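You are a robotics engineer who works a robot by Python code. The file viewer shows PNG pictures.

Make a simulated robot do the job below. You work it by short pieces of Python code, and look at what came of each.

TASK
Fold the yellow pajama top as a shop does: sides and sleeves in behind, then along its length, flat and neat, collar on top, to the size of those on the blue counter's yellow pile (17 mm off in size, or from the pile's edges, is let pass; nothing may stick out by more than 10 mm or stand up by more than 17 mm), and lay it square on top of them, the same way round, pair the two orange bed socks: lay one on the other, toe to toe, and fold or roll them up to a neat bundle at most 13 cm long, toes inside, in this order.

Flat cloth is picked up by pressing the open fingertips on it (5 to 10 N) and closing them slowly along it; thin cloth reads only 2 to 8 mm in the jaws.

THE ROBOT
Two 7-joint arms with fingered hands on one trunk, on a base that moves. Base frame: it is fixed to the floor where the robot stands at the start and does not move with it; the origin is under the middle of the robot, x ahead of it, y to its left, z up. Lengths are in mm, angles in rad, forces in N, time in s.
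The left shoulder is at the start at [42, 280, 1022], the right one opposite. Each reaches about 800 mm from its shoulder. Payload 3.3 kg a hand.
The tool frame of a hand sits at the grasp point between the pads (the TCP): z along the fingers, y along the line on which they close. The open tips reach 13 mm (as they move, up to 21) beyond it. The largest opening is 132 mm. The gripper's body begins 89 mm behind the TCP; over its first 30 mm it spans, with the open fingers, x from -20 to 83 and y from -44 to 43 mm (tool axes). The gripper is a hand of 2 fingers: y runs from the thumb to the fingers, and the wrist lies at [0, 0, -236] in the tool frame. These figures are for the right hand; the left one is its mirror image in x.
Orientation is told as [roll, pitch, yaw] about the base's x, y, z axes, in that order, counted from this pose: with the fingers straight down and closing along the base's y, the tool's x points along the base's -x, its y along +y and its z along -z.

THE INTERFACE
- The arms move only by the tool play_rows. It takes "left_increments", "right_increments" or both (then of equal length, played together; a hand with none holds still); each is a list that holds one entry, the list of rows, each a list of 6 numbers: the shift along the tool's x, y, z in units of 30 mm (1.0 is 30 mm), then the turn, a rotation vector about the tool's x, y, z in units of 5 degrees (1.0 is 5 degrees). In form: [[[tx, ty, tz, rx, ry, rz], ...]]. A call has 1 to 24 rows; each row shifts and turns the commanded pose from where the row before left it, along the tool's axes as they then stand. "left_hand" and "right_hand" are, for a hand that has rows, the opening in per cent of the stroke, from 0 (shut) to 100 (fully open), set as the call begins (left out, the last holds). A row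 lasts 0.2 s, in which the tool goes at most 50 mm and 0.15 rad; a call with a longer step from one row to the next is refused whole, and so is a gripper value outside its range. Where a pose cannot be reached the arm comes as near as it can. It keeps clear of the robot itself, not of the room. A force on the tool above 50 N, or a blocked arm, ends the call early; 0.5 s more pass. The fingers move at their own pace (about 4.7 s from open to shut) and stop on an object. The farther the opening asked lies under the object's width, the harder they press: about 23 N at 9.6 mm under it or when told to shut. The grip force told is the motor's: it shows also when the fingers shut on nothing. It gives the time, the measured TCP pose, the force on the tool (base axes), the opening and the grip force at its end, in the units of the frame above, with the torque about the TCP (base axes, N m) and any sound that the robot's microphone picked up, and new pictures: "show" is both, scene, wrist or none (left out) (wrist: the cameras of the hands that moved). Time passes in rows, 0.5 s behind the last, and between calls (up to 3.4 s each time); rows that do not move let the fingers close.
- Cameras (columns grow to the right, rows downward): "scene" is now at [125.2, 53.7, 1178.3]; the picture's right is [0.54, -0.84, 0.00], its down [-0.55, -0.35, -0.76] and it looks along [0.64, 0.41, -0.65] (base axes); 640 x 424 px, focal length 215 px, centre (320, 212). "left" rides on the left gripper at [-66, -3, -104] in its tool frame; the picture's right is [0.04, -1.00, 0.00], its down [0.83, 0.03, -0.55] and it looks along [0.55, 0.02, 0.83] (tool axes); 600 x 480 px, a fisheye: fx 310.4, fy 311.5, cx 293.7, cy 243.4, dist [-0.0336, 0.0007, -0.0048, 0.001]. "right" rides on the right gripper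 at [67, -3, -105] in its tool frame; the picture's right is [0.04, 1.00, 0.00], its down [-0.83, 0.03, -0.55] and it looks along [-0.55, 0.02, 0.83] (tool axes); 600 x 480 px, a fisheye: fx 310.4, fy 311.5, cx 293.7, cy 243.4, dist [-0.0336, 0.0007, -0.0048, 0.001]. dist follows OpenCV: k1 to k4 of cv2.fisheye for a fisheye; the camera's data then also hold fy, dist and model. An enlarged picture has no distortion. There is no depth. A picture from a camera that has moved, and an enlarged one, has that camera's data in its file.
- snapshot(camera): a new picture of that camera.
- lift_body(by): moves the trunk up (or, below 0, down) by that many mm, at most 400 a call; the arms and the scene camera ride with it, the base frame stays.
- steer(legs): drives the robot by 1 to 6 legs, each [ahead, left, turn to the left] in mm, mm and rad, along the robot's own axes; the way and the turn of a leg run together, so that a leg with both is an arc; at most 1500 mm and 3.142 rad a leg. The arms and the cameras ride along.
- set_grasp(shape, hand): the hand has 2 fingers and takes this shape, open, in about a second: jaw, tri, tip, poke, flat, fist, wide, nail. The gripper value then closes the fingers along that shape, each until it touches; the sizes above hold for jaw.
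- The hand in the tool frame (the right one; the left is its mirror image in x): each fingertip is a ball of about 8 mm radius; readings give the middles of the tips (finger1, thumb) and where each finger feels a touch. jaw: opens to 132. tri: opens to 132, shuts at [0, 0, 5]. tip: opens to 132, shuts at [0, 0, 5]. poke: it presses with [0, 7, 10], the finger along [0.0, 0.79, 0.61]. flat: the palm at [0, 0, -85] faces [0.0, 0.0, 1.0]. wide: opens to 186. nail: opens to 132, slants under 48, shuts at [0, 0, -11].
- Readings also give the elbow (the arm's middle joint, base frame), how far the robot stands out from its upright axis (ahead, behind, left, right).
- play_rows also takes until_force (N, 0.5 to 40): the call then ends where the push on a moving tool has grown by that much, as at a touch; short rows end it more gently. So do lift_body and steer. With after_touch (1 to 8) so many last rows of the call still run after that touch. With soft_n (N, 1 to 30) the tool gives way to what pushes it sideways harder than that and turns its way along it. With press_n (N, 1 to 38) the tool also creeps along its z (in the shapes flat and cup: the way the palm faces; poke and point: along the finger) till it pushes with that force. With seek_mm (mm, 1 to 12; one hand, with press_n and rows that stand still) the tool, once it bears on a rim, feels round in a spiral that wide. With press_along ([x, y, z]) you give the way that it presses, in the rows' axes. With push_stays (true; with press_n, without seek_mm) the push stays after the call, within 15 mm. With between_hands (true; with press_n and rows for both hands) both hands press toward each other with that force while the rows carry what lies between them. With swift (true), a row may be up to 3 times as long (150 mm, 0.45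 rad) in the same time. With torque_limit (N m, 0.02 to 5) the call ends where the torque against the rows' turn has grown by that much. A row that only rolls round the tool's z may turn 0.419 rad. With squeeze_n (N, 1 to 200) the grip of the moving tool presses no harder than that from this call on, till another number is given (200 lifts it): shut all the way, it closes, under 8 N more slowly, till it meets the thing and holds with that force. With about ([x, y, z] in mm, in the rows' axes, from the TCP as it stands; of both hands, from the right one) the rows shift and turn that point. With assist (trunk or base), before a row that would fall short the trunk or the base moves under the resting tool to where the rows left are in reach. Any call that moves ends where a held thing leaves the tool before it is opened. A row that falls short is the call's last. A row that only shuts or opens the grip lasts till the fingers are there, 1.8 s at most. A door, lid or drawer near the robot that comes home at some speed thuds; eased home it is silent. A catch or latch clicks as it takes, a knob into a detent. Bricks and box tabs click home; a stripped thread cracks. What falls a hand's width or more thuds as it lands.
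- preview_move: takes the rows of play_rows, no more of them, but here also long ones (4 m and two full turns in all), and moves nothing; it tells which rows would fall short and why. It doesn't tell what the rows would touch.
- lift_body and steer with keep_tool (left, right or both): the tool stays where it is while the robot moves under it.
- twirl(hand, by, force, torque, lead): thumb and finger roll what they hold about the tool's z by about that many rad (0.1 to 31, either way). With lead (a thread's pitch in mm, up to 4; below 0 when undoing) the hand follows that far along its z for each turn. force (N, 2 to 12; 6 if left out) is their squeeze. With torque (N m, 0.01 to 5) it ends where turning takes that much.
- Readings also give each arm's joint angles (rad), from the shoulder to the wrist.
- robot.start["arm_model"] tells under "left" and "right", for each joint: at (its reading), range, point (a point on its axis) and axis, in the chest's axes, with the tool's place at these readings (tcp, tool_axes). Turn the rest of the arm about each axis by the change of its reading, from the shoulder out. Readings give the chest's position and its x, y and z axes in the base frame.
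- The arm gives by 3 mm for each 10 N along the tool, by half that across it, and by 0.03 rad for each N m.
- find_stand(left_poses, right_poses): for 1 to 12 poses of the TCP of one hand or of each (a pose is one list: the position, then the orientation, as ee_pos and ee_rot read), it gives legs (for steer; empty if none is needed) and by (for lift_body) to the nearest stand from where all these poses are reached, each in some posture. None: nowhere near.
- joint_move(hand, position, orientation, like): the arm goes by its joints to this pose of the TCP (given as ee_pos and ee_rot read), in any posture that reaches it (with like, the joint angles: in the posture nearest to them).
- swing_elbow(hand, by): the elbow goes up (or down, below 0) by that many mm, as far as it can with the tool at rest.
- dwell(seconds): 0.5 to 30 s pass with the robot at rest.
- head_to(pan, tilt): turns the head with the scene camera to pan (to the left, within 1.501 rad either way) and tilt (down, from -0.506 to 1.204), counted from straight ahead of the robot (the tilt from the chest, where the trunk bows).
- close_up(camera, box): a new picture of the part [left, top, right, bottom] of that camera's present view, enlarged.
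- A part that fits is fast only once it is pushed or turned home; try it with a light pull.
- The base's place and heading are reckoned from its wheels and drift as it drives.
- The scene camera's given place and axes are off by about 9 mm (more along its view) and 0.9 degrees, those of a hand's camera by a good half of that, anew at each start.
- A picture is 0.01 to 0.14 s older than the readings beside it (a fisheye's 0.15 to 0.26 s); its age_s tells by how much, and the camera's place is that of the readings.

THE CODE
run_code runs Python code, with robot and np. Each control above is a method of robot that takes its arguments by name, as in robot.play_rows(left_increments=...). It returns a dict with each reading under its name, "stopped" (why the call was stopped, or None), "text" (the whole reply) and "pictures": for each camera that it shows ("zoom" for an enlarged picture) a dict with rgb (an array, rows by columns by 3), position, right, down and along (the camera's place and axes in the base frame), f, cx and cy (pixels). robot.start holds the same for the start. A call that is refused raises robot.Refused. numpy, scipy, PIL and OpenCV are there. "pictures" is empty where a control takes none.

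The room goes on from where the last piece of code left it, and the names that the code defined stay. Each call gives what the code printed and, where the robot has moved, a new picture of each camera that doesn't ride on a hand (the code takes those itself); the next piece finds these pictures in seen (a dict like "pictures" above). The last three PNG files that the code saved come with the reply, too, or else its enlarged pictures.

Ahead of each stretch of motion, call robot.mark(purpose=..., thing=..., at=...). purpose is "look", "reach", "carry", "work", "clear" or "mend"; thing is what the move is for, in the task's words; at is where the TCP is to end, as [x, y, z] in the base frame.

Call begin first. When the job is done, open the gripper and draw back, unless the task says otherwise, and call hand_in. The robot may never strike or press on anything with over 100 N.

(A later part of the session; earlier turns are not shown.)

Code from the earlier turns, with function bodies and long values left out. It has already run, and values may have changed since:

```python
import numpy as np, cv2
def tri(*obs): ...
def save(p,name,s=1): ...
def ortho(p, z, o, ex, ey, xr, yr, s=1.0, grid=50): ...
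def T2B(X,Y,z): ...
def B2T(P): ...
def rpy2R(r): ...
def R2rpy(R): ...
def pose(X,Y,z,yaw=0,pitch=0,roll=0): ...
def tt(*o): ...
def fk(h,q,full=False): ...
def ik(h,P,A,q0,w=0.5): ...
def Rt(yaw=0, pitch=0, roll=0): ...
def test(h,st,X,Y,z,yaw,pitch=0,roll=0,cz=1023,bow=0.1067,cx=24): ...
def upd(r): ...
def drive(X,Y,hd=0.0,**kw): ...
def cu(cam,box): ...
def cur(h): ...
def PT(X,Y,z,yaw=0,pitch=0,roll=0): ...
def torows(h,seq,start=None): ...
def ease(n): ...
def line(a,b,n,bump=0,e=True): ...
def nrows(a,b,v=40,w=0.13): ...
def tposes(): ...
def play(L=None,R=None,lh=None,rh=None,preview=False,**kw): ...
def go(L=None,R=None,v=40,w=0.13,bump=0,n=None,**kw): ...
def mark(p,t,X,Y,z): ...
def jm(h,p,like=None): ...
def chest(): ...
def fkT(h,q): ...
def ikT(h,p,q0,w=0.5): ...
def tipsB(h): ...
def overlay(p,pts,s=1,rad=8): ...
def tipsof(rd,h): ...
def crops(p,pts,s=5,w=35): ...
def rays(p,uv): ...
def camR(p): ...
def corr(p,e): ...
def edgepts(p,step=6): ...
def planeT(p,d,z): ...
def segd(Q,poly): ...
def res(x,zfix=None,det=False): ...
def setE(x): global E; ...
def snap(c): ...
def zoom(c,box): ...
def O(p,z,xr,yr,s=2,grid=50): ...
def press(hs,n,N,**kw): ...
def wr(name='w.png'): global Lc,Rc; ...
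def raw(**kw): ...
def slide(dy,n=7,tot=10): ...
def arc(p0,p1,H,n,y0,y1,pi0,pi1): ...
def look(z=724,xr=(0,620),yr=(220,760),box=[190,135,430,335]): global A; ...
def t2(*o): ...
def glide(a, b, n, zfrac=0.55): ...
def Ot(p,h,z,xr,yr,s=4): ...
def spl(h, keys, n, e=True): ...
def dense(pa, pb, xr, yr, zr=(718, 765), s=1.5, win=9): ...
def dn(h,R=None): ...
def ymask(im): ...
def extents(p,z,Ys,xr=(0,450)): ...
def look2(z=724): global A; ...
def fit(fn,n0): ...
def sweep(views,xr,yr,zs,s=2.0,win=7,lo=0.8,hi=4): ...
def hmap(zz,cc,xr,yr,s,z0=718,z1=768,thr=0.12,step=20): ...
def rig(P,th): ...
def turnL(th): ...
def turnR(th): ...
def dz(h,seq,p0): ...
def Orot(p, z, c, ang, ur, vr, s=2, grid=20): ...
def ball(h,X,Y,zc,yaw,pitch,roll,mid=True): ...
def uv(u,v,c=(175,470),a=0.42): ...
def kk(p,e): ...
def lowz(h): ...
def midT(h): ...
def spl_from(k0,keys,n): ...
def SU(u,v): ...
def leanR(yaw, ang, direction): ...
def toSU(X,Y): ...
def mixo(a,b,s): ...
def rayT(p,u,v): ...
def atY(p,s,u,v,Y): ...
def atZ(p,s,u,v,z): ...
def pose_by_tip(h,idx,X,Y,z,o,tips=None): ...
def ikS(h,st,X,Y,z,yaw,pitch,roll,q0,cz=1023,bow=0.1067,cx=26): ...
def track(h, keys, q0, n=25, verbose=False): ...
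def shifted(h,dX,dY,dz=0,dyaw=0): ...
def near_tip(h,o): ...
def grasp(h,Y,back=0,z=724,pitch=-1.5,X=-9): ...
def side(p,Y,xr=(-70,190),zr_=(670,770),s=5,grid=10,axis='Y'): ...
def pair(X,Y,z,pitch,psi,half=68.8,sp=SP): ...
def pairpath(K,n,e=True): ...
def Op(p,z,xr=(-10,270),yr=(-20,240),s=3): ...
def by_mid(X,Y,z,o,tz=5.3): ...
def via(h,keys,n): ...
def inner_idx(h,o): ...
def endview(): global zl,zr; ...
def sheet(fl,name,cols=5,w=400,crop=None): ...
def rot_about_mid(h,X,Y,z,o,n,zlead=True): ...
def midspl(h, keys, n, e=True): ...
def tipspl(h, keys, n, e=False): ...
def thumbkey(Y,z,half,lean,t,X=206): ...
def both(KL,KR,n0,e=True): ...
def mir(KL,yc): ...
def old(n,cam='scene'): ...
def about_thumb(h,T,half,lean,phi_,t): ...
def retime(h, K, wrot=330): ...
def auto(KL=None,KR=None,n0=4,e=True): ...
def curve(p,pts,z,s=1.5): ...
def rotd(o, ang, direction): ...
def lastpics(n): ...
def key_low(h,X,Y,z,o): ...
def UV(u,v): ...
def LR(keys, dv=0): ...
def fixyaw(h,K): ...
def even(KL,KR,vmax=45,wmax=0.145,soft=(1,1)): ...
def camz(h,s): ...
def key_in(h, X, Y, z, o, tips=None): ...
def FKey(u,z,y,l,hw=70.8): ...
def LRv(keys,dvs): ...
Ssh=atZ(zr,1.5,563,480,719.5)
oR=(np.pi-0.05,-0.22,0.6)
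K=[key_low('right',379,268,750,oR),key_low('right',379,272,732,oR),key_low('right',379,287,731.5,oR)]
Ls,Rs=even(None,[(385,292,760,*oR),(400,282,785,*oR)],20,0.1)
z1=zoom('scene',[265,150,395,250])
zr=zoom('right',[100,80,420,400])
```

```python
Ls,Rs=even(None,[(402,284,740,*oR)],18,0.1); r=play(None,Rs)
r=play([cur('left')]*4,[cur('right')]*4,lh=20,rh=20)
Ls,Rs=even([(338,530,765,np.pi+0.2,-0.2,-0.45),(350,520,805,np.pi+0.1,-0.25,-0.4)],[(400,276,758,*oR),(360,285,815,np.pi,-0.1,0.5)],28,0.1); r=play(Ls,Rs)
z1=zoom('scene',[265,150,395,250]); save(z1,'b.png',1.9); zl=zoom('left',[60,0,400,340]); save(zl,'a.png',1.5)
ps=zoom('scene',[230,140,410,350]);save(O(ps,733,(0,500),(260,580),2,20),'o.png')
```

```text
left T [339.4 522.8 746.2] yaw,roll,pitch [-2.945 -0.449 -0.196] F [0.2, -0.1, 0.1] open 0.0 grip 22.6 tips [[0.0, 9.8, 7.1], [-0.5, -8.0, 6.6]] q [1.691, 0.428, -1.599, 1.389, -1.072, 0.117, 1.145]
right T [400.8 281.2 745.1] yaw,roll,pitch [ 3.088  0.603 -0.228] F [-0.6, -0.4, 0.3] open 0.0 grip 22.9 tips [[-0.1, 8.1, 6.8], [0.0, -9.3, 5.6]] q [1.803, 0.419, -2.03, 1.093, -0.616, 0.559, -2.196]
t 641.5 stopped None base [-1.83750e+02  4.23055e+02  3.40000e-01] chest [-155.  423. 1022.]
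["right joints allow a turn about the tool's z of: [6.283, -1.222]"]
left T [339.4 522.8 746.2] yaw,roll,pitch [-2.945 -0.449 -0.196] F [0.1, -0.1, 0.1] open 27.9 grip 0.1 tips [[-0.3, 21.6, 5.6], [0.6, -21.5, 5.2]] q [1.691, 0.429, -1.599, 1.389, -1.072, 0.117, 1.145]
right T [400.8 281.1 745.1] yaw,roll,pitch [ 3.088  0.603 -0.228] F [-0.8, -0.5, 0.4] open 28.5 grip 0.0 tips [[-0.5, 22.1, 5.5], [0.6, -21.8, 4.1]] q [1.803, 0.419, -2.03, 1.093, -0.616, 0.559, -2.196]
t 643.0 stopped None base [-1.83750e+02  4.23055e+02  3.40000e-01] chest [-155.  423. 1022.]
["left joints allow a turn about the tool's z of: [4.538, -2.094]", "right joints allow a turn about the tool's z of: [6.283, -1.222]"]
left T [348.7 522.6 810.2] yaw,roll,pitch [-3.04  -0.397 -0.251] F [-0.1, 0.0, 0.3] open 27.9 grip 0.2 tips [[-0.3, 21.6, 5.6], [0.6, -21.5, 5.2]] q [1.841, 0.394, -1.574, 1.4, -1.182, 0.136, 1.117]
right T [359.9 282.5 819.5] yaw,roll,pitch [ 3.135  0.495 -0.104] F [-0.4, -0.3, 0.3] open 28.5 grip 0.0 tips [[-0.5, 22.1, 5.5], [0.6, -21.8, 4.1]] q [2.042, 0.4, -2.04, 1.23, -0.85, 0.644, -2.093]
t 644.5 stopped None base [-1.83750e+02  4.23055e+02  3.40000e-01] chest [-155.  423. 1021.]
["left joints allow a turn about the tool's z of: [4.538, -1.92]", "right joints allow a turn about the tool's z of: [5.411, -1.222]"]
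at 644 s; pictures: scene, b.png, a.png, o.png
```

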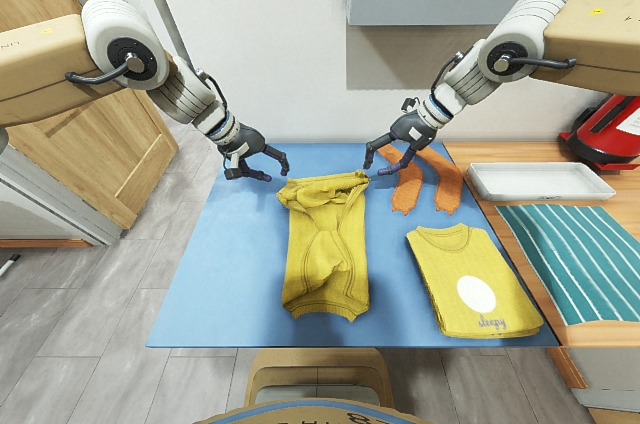

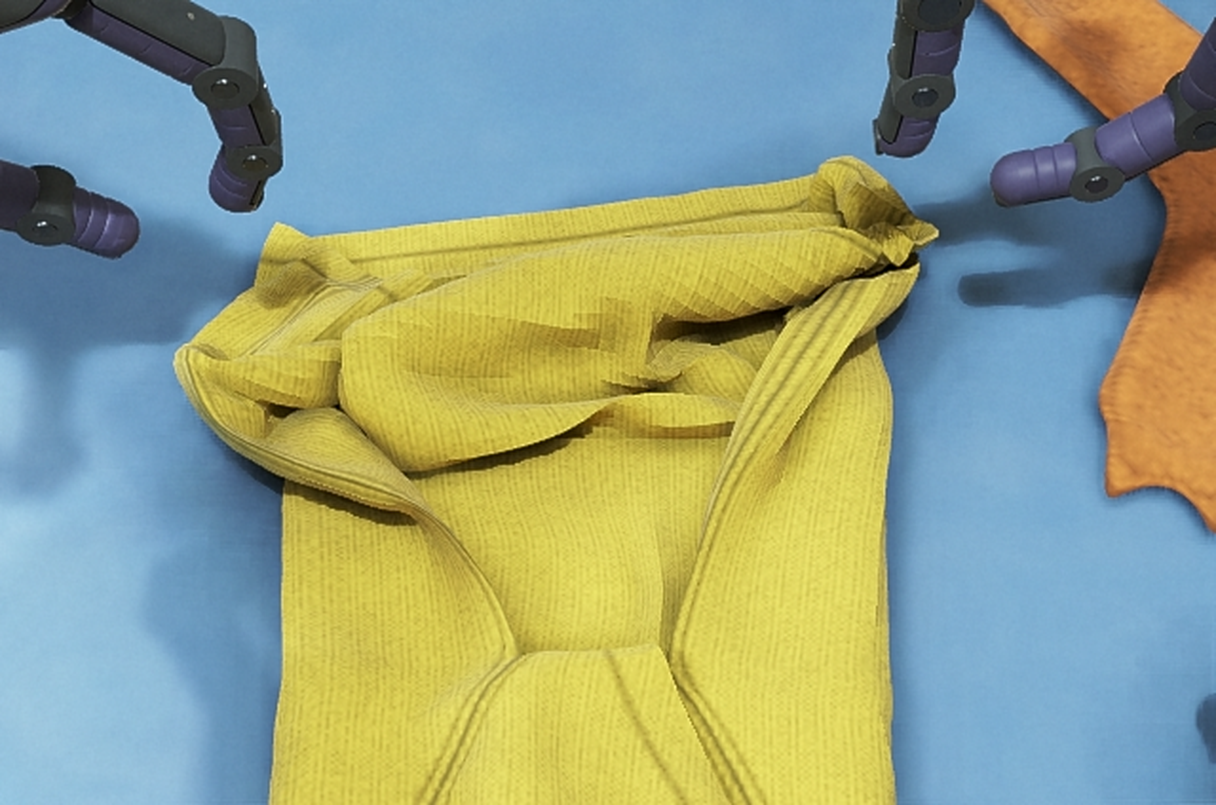

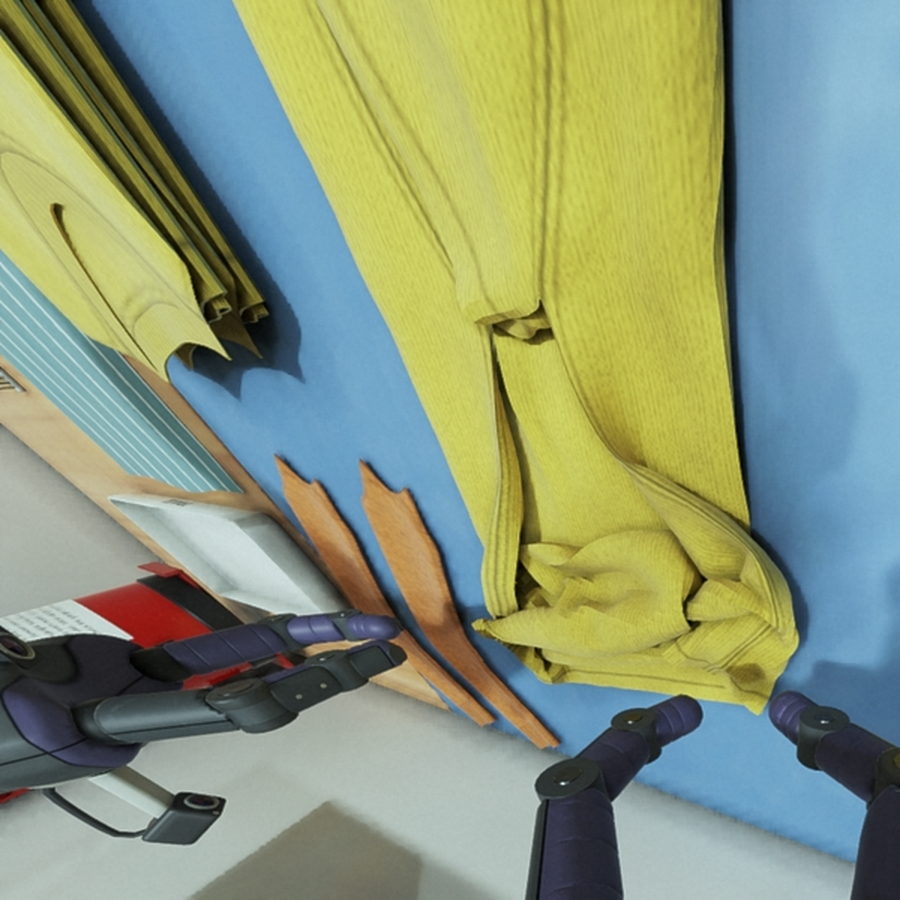

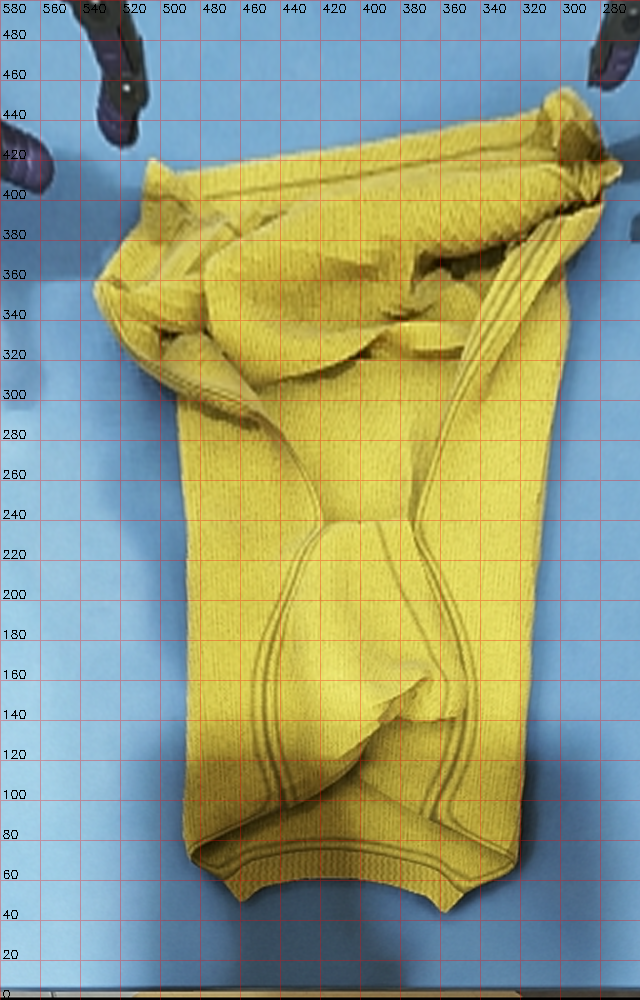

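```python
mark('mend','hem corners of the pajama top',410,275,790)
oR=(np.pi/2+0.1,-0.1,0.6); oL=(np.pi-0.9,-0.35,-0.3)
Ls,Rs=even([(378,492,790,*oL)],[(410,276,792,*oR)],35,0.14)
r=play(Ls,Rs,preview=True)
if 'every row' in r['text']:
    r=play(Ls,Rs)
    zl=zoom('left',[160,40,440,320]); save(zl,'a.png',1.5); zr=zoom('right',[190,80,410,300]); save(zr,'c.png',1.5)
    z1=zoom('scene',[265,150,395,250]); save(z1,'b.png',1.9)
```

```text
every row is in reach
left fingertips at the last pose, as now bent (base frame): [[596.0, 599.0, 788.0], [620.0, 635.0, 792.0]]
right fingertips at the last pose, as now bent (base frame): [[690.0, 415.0, 788.0], [730.0, 433.0, 796.0]]
left T [375.7 492.9 794.3] yaw,roll,pitch [ 2.248 -0.298 -0.351] F [0.3, -0.2, 0.0] open 27.9 grip 0.1 tips [[-0.3, 21.6, 5.6], [0.6, -21.5, 5.2]] q [1.923, 0.22, -1.829, 1.325, -1.005, 0.099, 0.23]
right T [409.4 273.6 796.1] yaw,roll,pitch [ 1.677  0.605 -0.096] F [-0.7, -0.4, 0.3] open 28.5 grip 0.0 tips [[-0.5, 22.1, 5.5], [0.6, -21.8, 4.1]] q [1.81, 0.141, -2.019, 0.464, -1.047, 0.958, -1.096]
t 648.0 stopped None base [-1.83750e+02  4.23055e+02  3.40000e-01] chest [-155.  422. 1025.]
["left joints allow a turn about the tool's z of: [3.665, -2.967]", "right joints allow a turn about the tool's z of: [4.189, -2.793]"]
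at 648 s; pictures: scene, a.png, c.png, b.png
```

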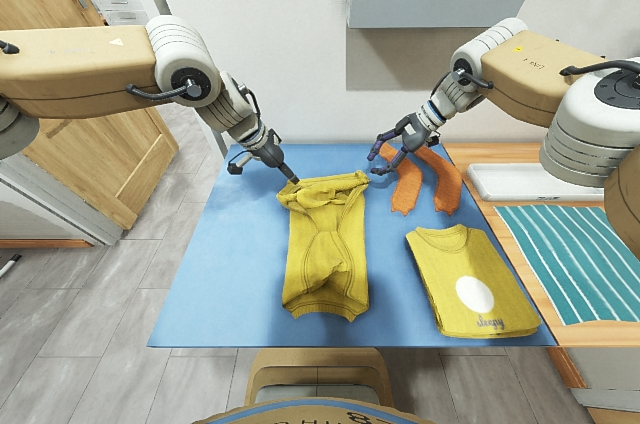

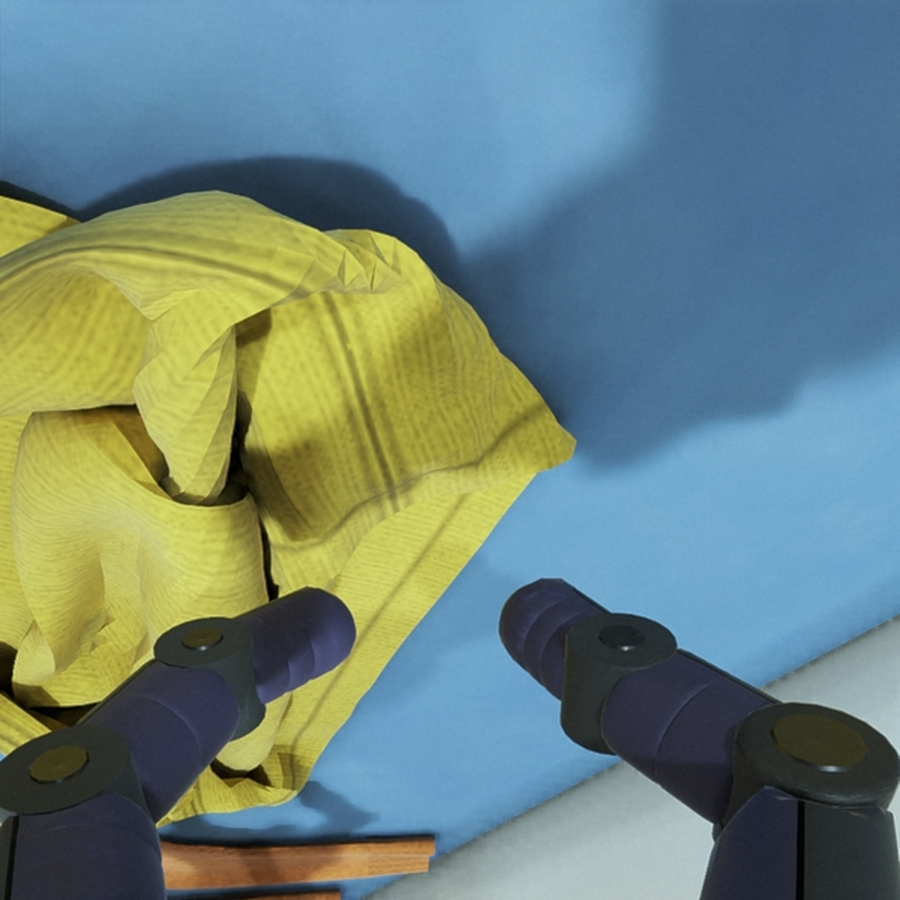

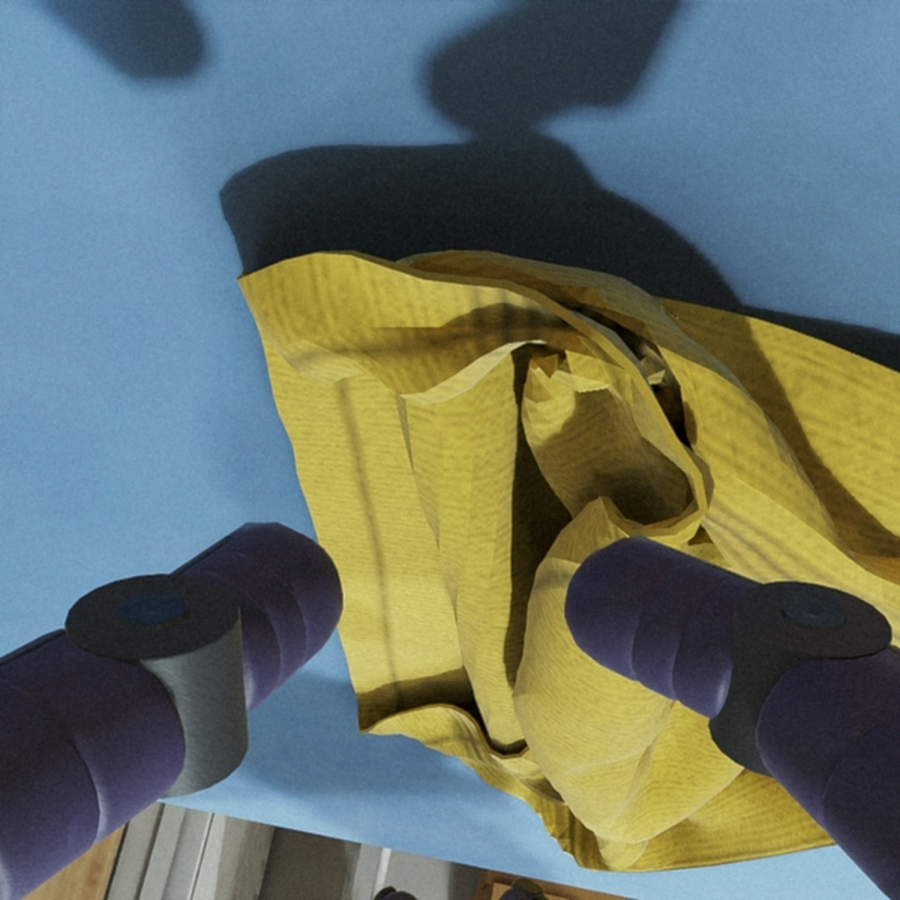

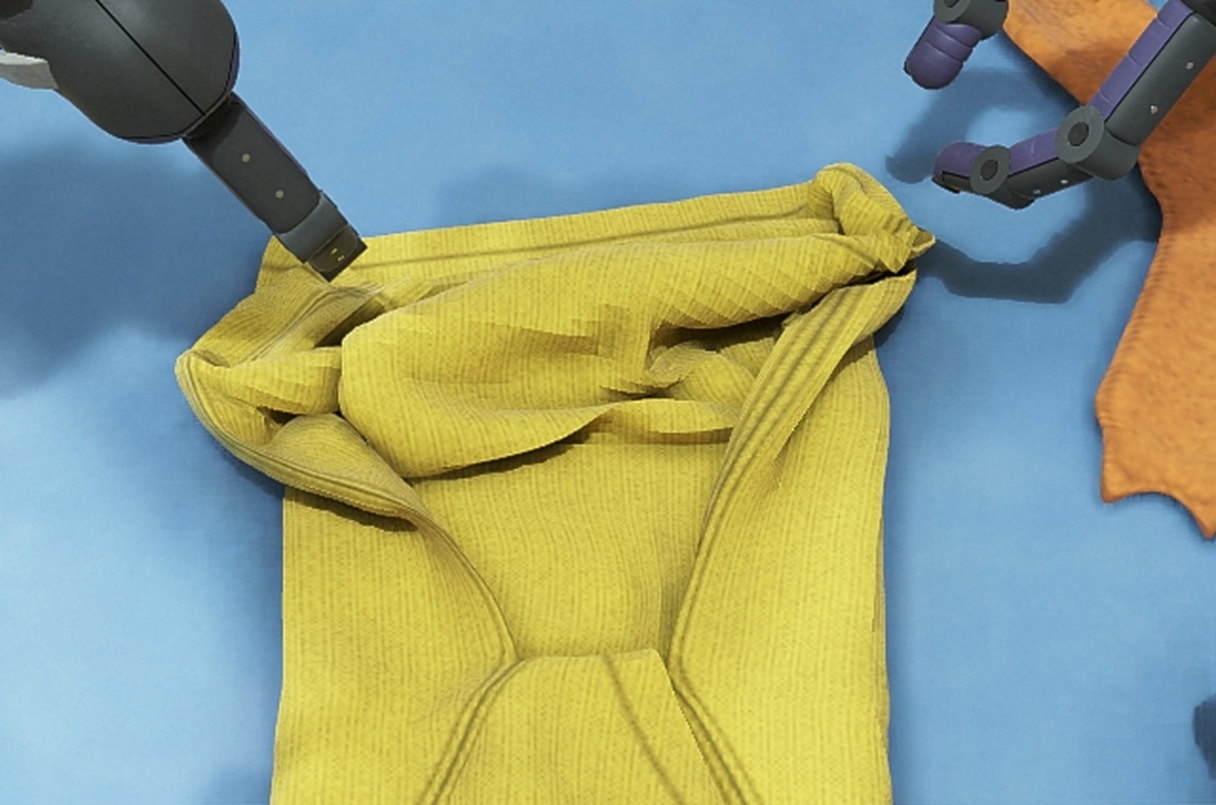

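```python
z2=zoom('scene',[345,163,380,193]); z3=zoom('scene',[275,165,320,205])
save(z2,'a.png',1.5); save(z3,'b.png',1.5)
print('L hem stitch at seam',t2((zl,1.5,392,492),(z1,1.9,372,290)),'L knee',t2((zl,1.5,335,292),(z1,1.9,255,352)),'L front corner',t2((zl,1.5,575,445),(z1,1.9,275,238)))
print('R tab',t2((zr,1.5,500,288),(z1,1.9,933,240)),t2((zr,1.5,560,305),(z1,1.9,933,240)),'R corner',t2((zr,1.5,243,277),(z1,1.9,835,166)),t2((zr,1.5,320,253),(z1,1.9,850,166)))
```

```text
L hem stitch at seam (array([392.2, 469. , 729.4]), array([0.5, 0.5])) L knee (array([354.9, 508. , 733.7]), array([4.1, 4.1])) L front corner (array([421.6, 505.5, 728.9]), array([1.4, 1.4]))
R tab (array([409.4, 274.4, 742.4]), array([4.6, 4.6])) (array([402.8, 274.6, 745.5]), array([1.9, 1.9])) R corner (array([452.4, 300.3, 733. ]), array([0.4, 0.4])) (array([443.3, 294. , 735.4]), array([5.1, 5.1]))
at 648 s; pictures: a.png, b.png
```

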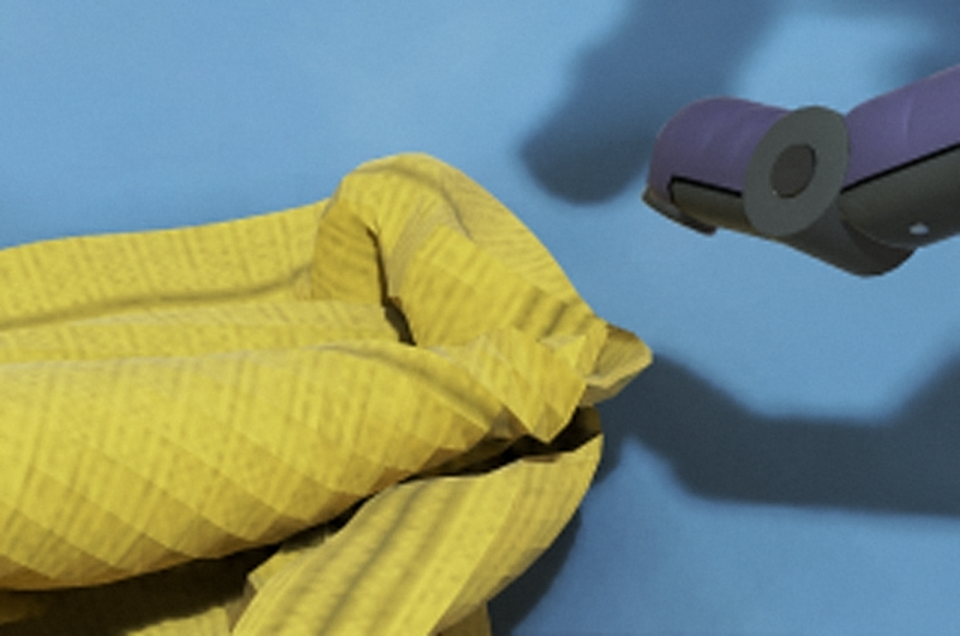

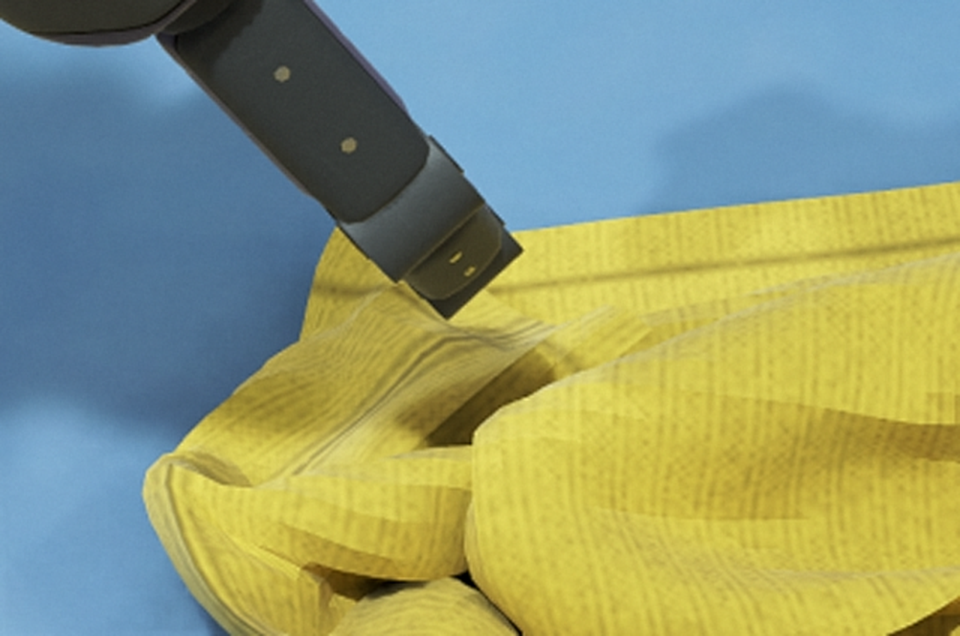

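```python
drive(-142,423); tposes()
oR=(np.pi/2+0.0,-0.03,0.6); oL=(np.pi-0.3,-0.4,-0.2)
Ls,Rs=even([(400,497,775,*oL)],[(411,272,775,*oR),(408,280,749,*oR)][1:],25,0.14)
Rs=midspl('right',[(411,274,782,*oR,1),(408,280,749,*oR,2)],max(6,len(Ls))); Ls=midspl('left',[(400,497,775,*oL,1)],len(Rs))
r=play(Ls,Rs,preview=True)
if 'every row' in r['text']:
    r=play(Ls,Rs,lh=34,rh=19)
    print([B2T(t).round(1) for t in tipsB('right')])
    zl=zoom('left',[160,40,440,320]); save(zl,'a.png',1.4); zr=zoom('right',[200,130,400,330]); save(zr,'c.png',1.4)
    z2=zoom('scene',[340,165,395,215]); save(z2,'b.png',1.4)
```

```text
left T [417.4 492.1 793.9] yaw,roll,pitch [ 2.246 -0.3   -0.348] F [0.2, 0.1, 0.2] open 27.9 grip 0.0 tips [[-0.3, 21.6, 5.6], [0.6, -21.5, 5.2]] q [1.923, 0.222, -1.827, 1.328, -1.005, 0.098, 0.232]
right T [450.3 271.8 795.5] yaw,roll,pitch [ 1.674  0.605 -0.097] F [-0.7, -0.3, 0.0] open 28.5 grip 0.1 tips [[-0.5, 22.1, 5.5], [0.6, -21.8, 4.1]] q [1.808, 0.143, -2.016, 0.466, -1.049, 0.955, -1.1]
t 649.3 stopped None base [-1.42281e+02  4.23466e+02  3.31000e-01] chest [-113.  422. 1025.]
every row is in reach
left fingertips at the last pose, as now bent (base frame): [[628.0, 607.0, 777.0], [628.0, 651.0, 774.0]]
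right fingertips at the last pose, as now bent (base frame): [[686.0, 420.0, 749.0], [728.0, 434.0, 751.0]]
left T [397.4 497.7 779.7] yaw,roll,pitch [ 2.841 -0.202 -0.399] F [0.5, 0.2, 0.0] open 45.6 grip 0.0 tips [[0.1, 31.3, 5.4], [0.0, -31.2, 5.5]] q [1.855, 0.222, -1.714, 1.454, -1.162, -0.122, 0.899]
right T [407.5 277.8 754.4] yaw,roll,pitch [ 1.575  0.6   -0.025] F [-0.6, -0.3, 0.1] open 24.0 grip 0.0 tips [[-0.1, 20.4, 4.8], [0.0, -20.5, 4.5]] q [1.702, 0.328, -1.691, 0.808, -1.159, 0.602, -0.981]
t 651.4 stopped None base [-1.42409e+02  4.23405e+02  3.31000e-01] chest [-114.  422. 1025.]
["left joints allow a turn about the tool's z of: [4.363, -2.269]", "right joints allow a turn about the tool's z of: [4.363, -2.793]"]
[array([387.2, 280.5, 749.9]), array([428.1, 280.4, 751.2])]
at 652 s; pictures: scene, a.png, c.png, b.png
```

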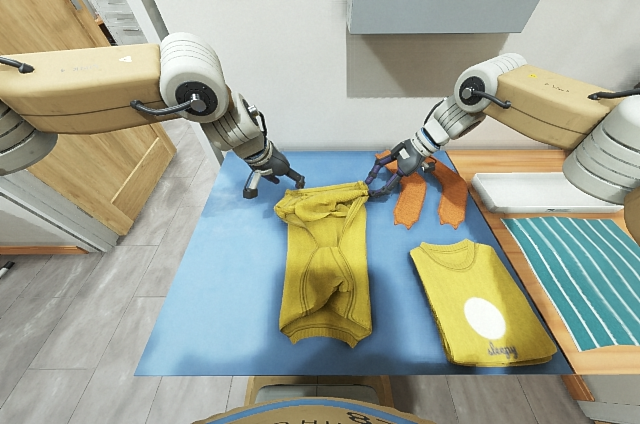

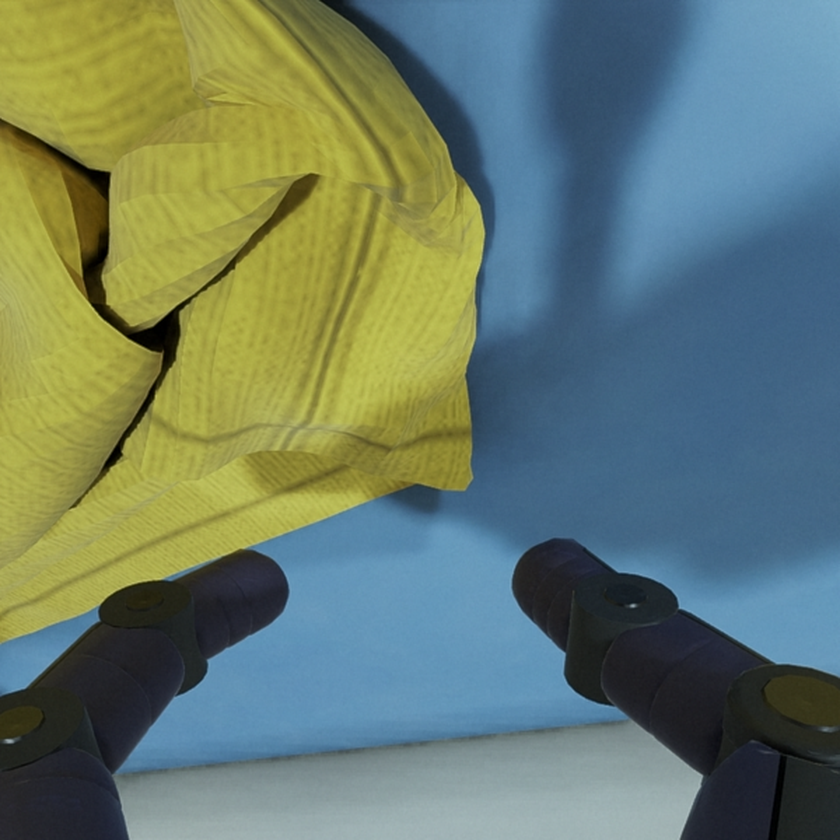

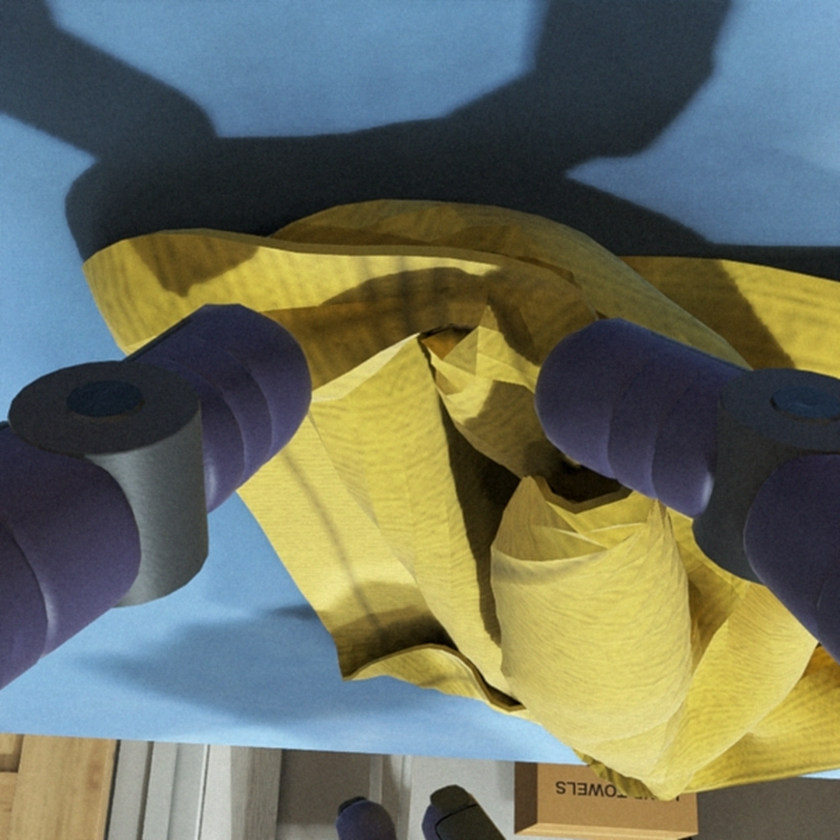

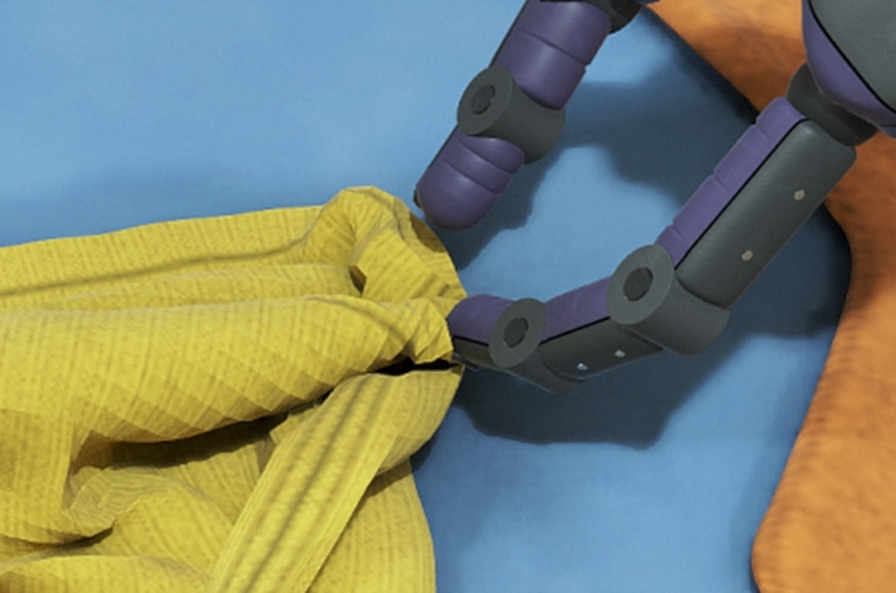

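```python
lastpics(14)
```

```text
pics/1266_zoom.png [261. 560. 888.] 228
pics/1267_zoom.png [ -50.  423. 1159.] 433
pics/1268_scene.png [ -50.  423. 1159.] 215
pics/1271_zoom.png [311. 574. 860.] 500
pics/1272_zoom.png [415. 160. 846.] 717
pics/1273_zoom.png [ -50.  422. 1163.] 910
pics/1274_scene.png [ -50.  422. 1163.] 215
pics/1275_zoom.png [ -50.  422. 1163.] 3033
pics/1276_zoom.png [ -50.  422. 1163.] 2274
pics/1277_scene.png [  -8.  422. 1163.] 215
pics/1280_zoom.png [303. 541. 846.] 500
pics/1281_zoom.png [410. 164. 804.] 848
pics/1282_zoom.png [  -9.  422. 1163.] 1820
pics/1283_scene.png [  -9.  422. 1163.] 215
at 652 s; pictures: none, as the robot has not moved
```

```python
a=old('1272_zoom','right'); b=old('1271_zoom','left')
print('R seam edge',t2((a,1.5,482,286),(zr,1.4,386,256)))
print('R band fold',t2((a,1.5,525,343),(zr,1.4,420,335)))
print('R pleat tip',t2((a,1.5,560,352),(zr,1.4,488,305)))
print('R corner',t2((a,1.5,243,277),(zr,1.4,83,262)))
print('R knee',t2((a,1.5,455,250),(zr,1.4,400,200)))
print('L stitch',t2((b,1.5,392,492),(zl,1.4,308,428)),'L corner',t2((b,1.5,575,450),(zl,1.4,470,488)))
for z in (730,735,740):print(atZ(zl,1.4,302,452,z),atZ(zl,1.4,474,350,z),atZ(zl,1.4,470,470,z))
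```

```text
R seam edge (array([414.2, 306.5, 717.8]), array([0.1, 0.1]))
R band fold (array([407.7, 296.2, 736.1]), array([1.7, 1.7]))
R pleat tip (array([398. , 318.8, 717.4]), array([0.7, 0.7]))
R corner (array([459.4, 323.5, 712. ]), array([1.6, 1.6]))
R knee (array([416.4, 314.6, 703.1]), array([3.7, 3.7]))
L stitch (array([379.3, 485.3, 748.4]), array([0.6, 0.6])) L corner (array([418.3, 507.6, 736.5]), array([0.2, 0.2]))
[399.5 470.3 730. ] [386.  518.4 730. ] [419.1 507.3 730. ]
[395.3 473.3 735. ] [382.3 519.5 735. ] [414.1 508.8 735. ]
[391.1 476.3 740. ] [378.7 520.5 740. ] [409.1 510.3 740. ]
at 652 s; pictures: none, as the robot has not moved
```

```python
Rs=midspl('right',[(409,283.5,743,*oR,1)],3); r=play(None,Rs)
r=play(None,[cur('right')]*6,rh=0)
Ls,Rs=even(None,[(414,281,765,*oR)],12,0.1); r=play(None,Rs)
zr=zoom('right',[180,80,420,320]); save(zr,'c.png',1.4); z2=zoom('scene',[330,160,395,220]); save(z2,'b.png',1.4)
```

```text
left T [397.4 497.6 779.8] yaw,roll,pitch [ 2.841 -0.202 -0.399] F [0.4, 0.1, -0.1] open 45.6 grip 0.0 tips [[0.1, 31.3, 5.4], [0.0, -31.2, 5.5]] q [1.855, 0.222, -1.714, 1.454, -1.162, -0.12, 0.899]
right T [409.1 279.9 746.8] yaw,roll,pitch [ 1.563  0.6   -0.039] F [-0.5, -0.7, 0.3] open 24.0 grip 0.0 tips [[-0.1, 20.4, 4.8], [0.0, -20.5, 4.5]] q [1.681, 0.332, -1.676, 0.819, -1.14, 0.574, -0.97]
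t 652.4 stopped None base [-1.42409e+02  4.23405e+02  3.31000e-01] chest [-114.  422. 1025.]
["right joints allow a turn about the tool's z of: [4.363, -2.793]"]
left T [397.4 497.7 779.8] yaw,roll,pitch [ 2.841 -0.202 -0.399] F [0.4, 0.1, 0.0] open 45.6 grip 0.0 tips [[0.1, 31.3, 5.4], [0.0, -31.2, 5.5]] q [1.855, 0.222, -1.714, 1.454, -1.162, -0.12, 0.899]
right T [409.3 279.7 747.1] yaw,roll,pitch [ 1.562  0.6   -0.042] F [-0.7, -0.6, 0.4] open 0.0 grip 22.7 tips [[-0.2, 5.7, 7.1], [-0.2, -2.9, 4.3]] q [1.681, 0.332, -1.676, 0.82, -1.14, 0.574, -0.97]
t 655.2 stopped None base [-1.42409e+02  4.23405e+02  3.31000e-01] chest [-114.  422. 1025.]
["right joints allow a turn about the tool's z of: [4.363, -2.793]"]
left T [397.4 497.7 779.8] yaw,roll,pitch [ 2.841 -0.202 -0.399] F [0.3, 0.0, 0.0] open 45.6 grip 0.1 tips [[0.1, 31.3, 5.4], [0.0, -31.2, 5.5]] q [1.855, 0.222, -1.714, 1.454, -1.162, -0.122, 0.899]
right T [412.9 279.2 769.1] yaw,roll,pitch [ 1.575  0.6   -0.025] F [-1.0, 0.0, 0.2] open 0.0 grip 2.9 tips [[0.1, 7.6, 6.2], [-0.3, -5.6, 3.1]] q [1.742, 0.288, -1.735, 0.742, -1.175, 0.665, -0.993]
t 656.9 stopped None base [-1.42409e+02  4.23405e+02  3.31000e-01] chest [-114.  422. 1025.]
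["right joints allow a turn about the tool's z of: [4.363, -2.793]"]
at 657 s; pictures: scene, c.png, b.png
```

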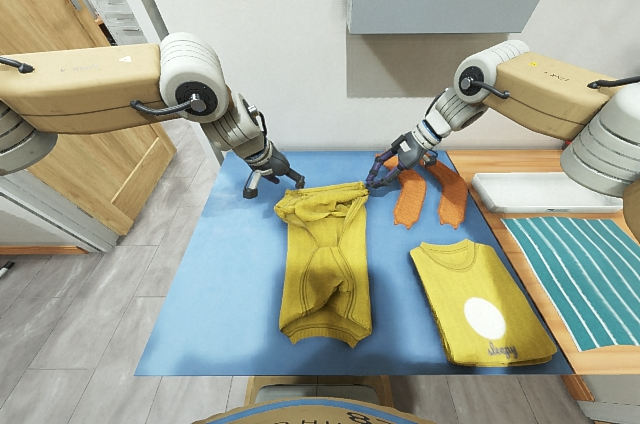

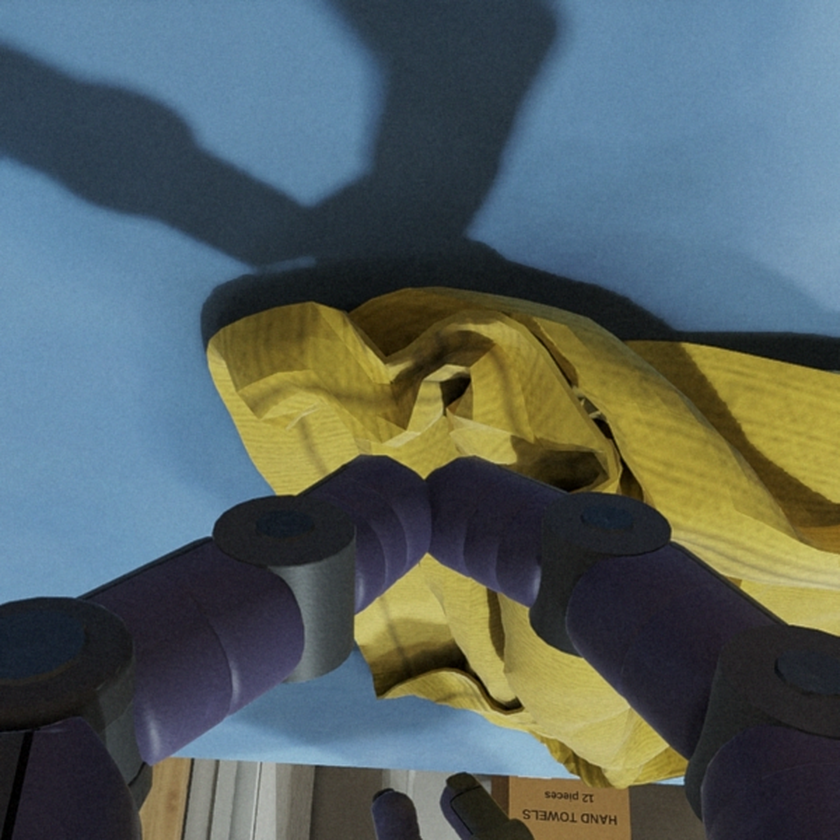

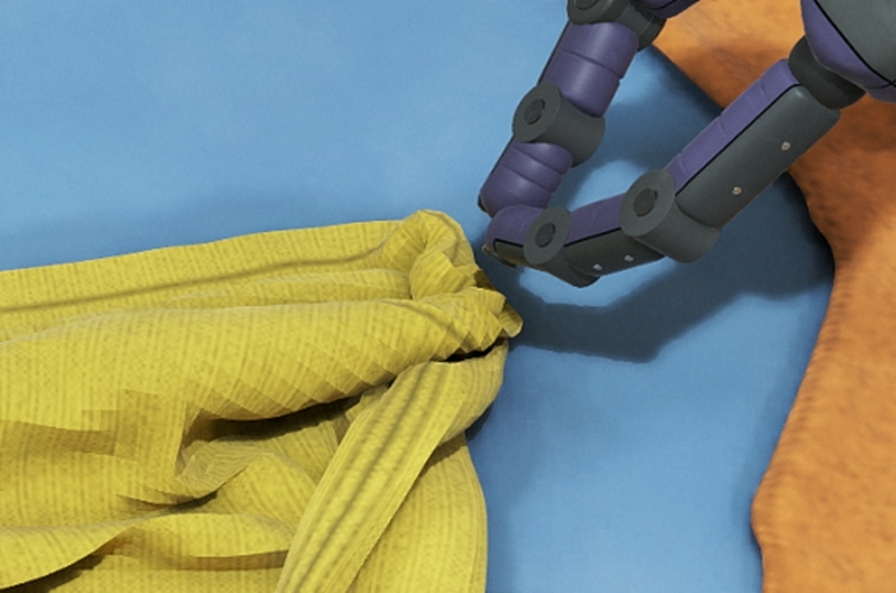

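```python
z2=zoom('scene',[265,175,380,250]); save(z2,'b.png',1.8); zl=zoom('left',[20,60,300,340]); save(zl,'a.png',1.5); zr=zoom('right',[240,180,460,360]); save(zr,'c.png',1.5)
```

```text
at 657 s; pictures: b.png, a.png, c.png
```

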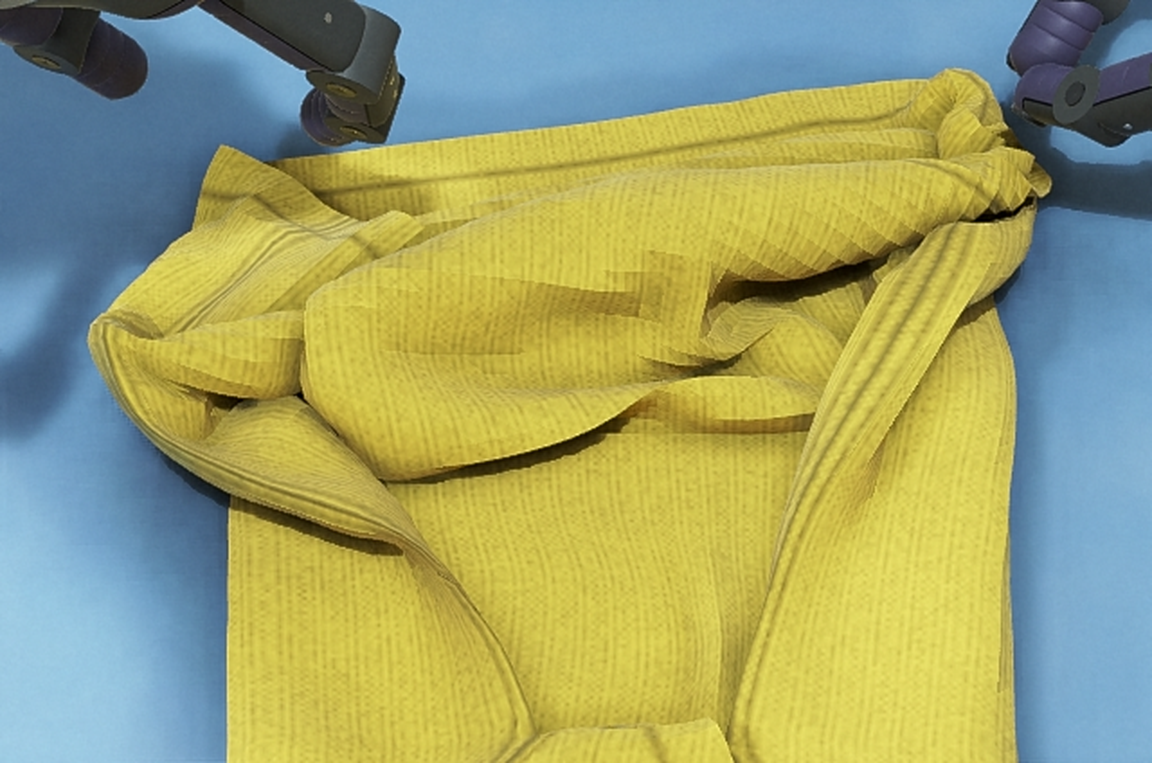

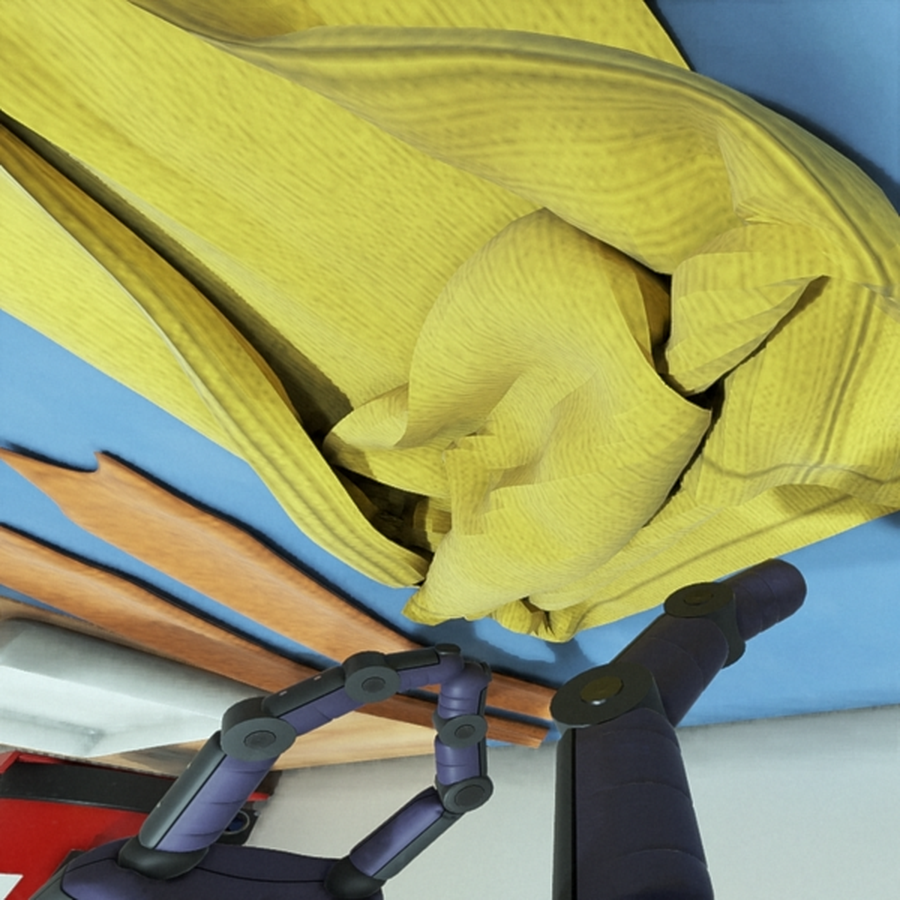

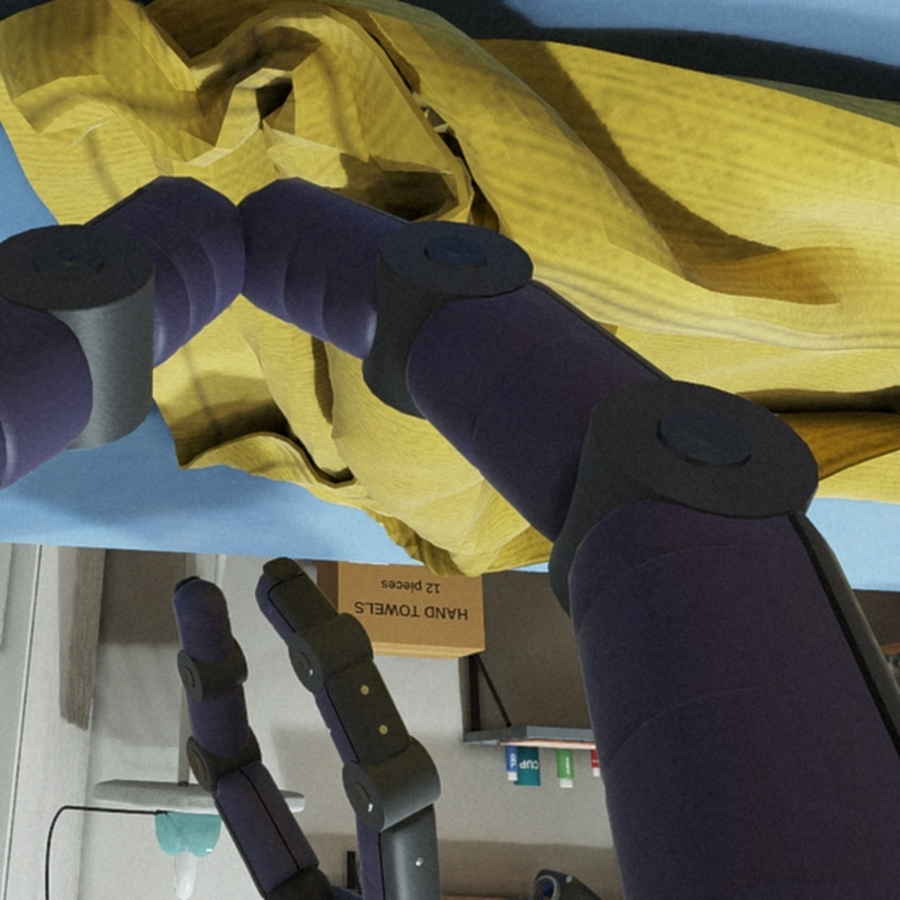

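```python
print(t2((z2,1.8,308,298),(zl,1.5,710,408)),t2((z2,1.8,628,272),(zl,1.5,492,488)),t2((z2,1.8,690,256),(zl,1.5,455,490)),t2((z2,1.8,385,481),(zl,1.5,545,209)))
for z in (742,750): print(atZ(z2,1.8,600,215,z),atZ(z2,1.8,600,185,z),atZ(z2,1.8,600,275,z))
mark('mend','back layer of the pajama top',378,392,775)
oR=(np.pi/2+0.2,-0.12,0.5); oL=(np.pi/2+0.3,0.1,-0.5)
Ls,Rs=even([(300,490,815,2.5,-0.25,-0.4),(150,440,800,2.0,0.0,-0.5),(90,407,765,*oL)],[(405,300,785,np.pi/2+0.05,-0.05,0.58),(392,350,788,*oR),(380,392,778,*oR)],45,0.14)
r=play(Ls,Rs,preview=True); print(len(Ls))
```

```text
(array([349.5, 473.1, 752.6]), array([1., 1.])) (array([353.2, 393.7, 752.6]), array([2.3, 2.3])) (array([353.5, 378.8, 753.1]), array([5.8, 5.8])) (array([311.3, 453.6, 727. ]), array([0.9, 0.9]))
[385.2 399.7 742. ] [395.9 399.5 742. ] [364.4 400.  742. ]
[378.  399.9 750. ] [388.5 399.7 750. ] [357.6 400.2 750. ]
every row is in reach
left fingertips at the last pose, as now bent (base frame): [[341.0, 425.0, 772.0], [391.0, 460.0, 757.0]]
right fingertips at the last pose, as now bent (base frame): [[638.0, 520.0, 776.0], [650.0, 525.0, 781.0]]
10
at 657 s; pictures: scene
```

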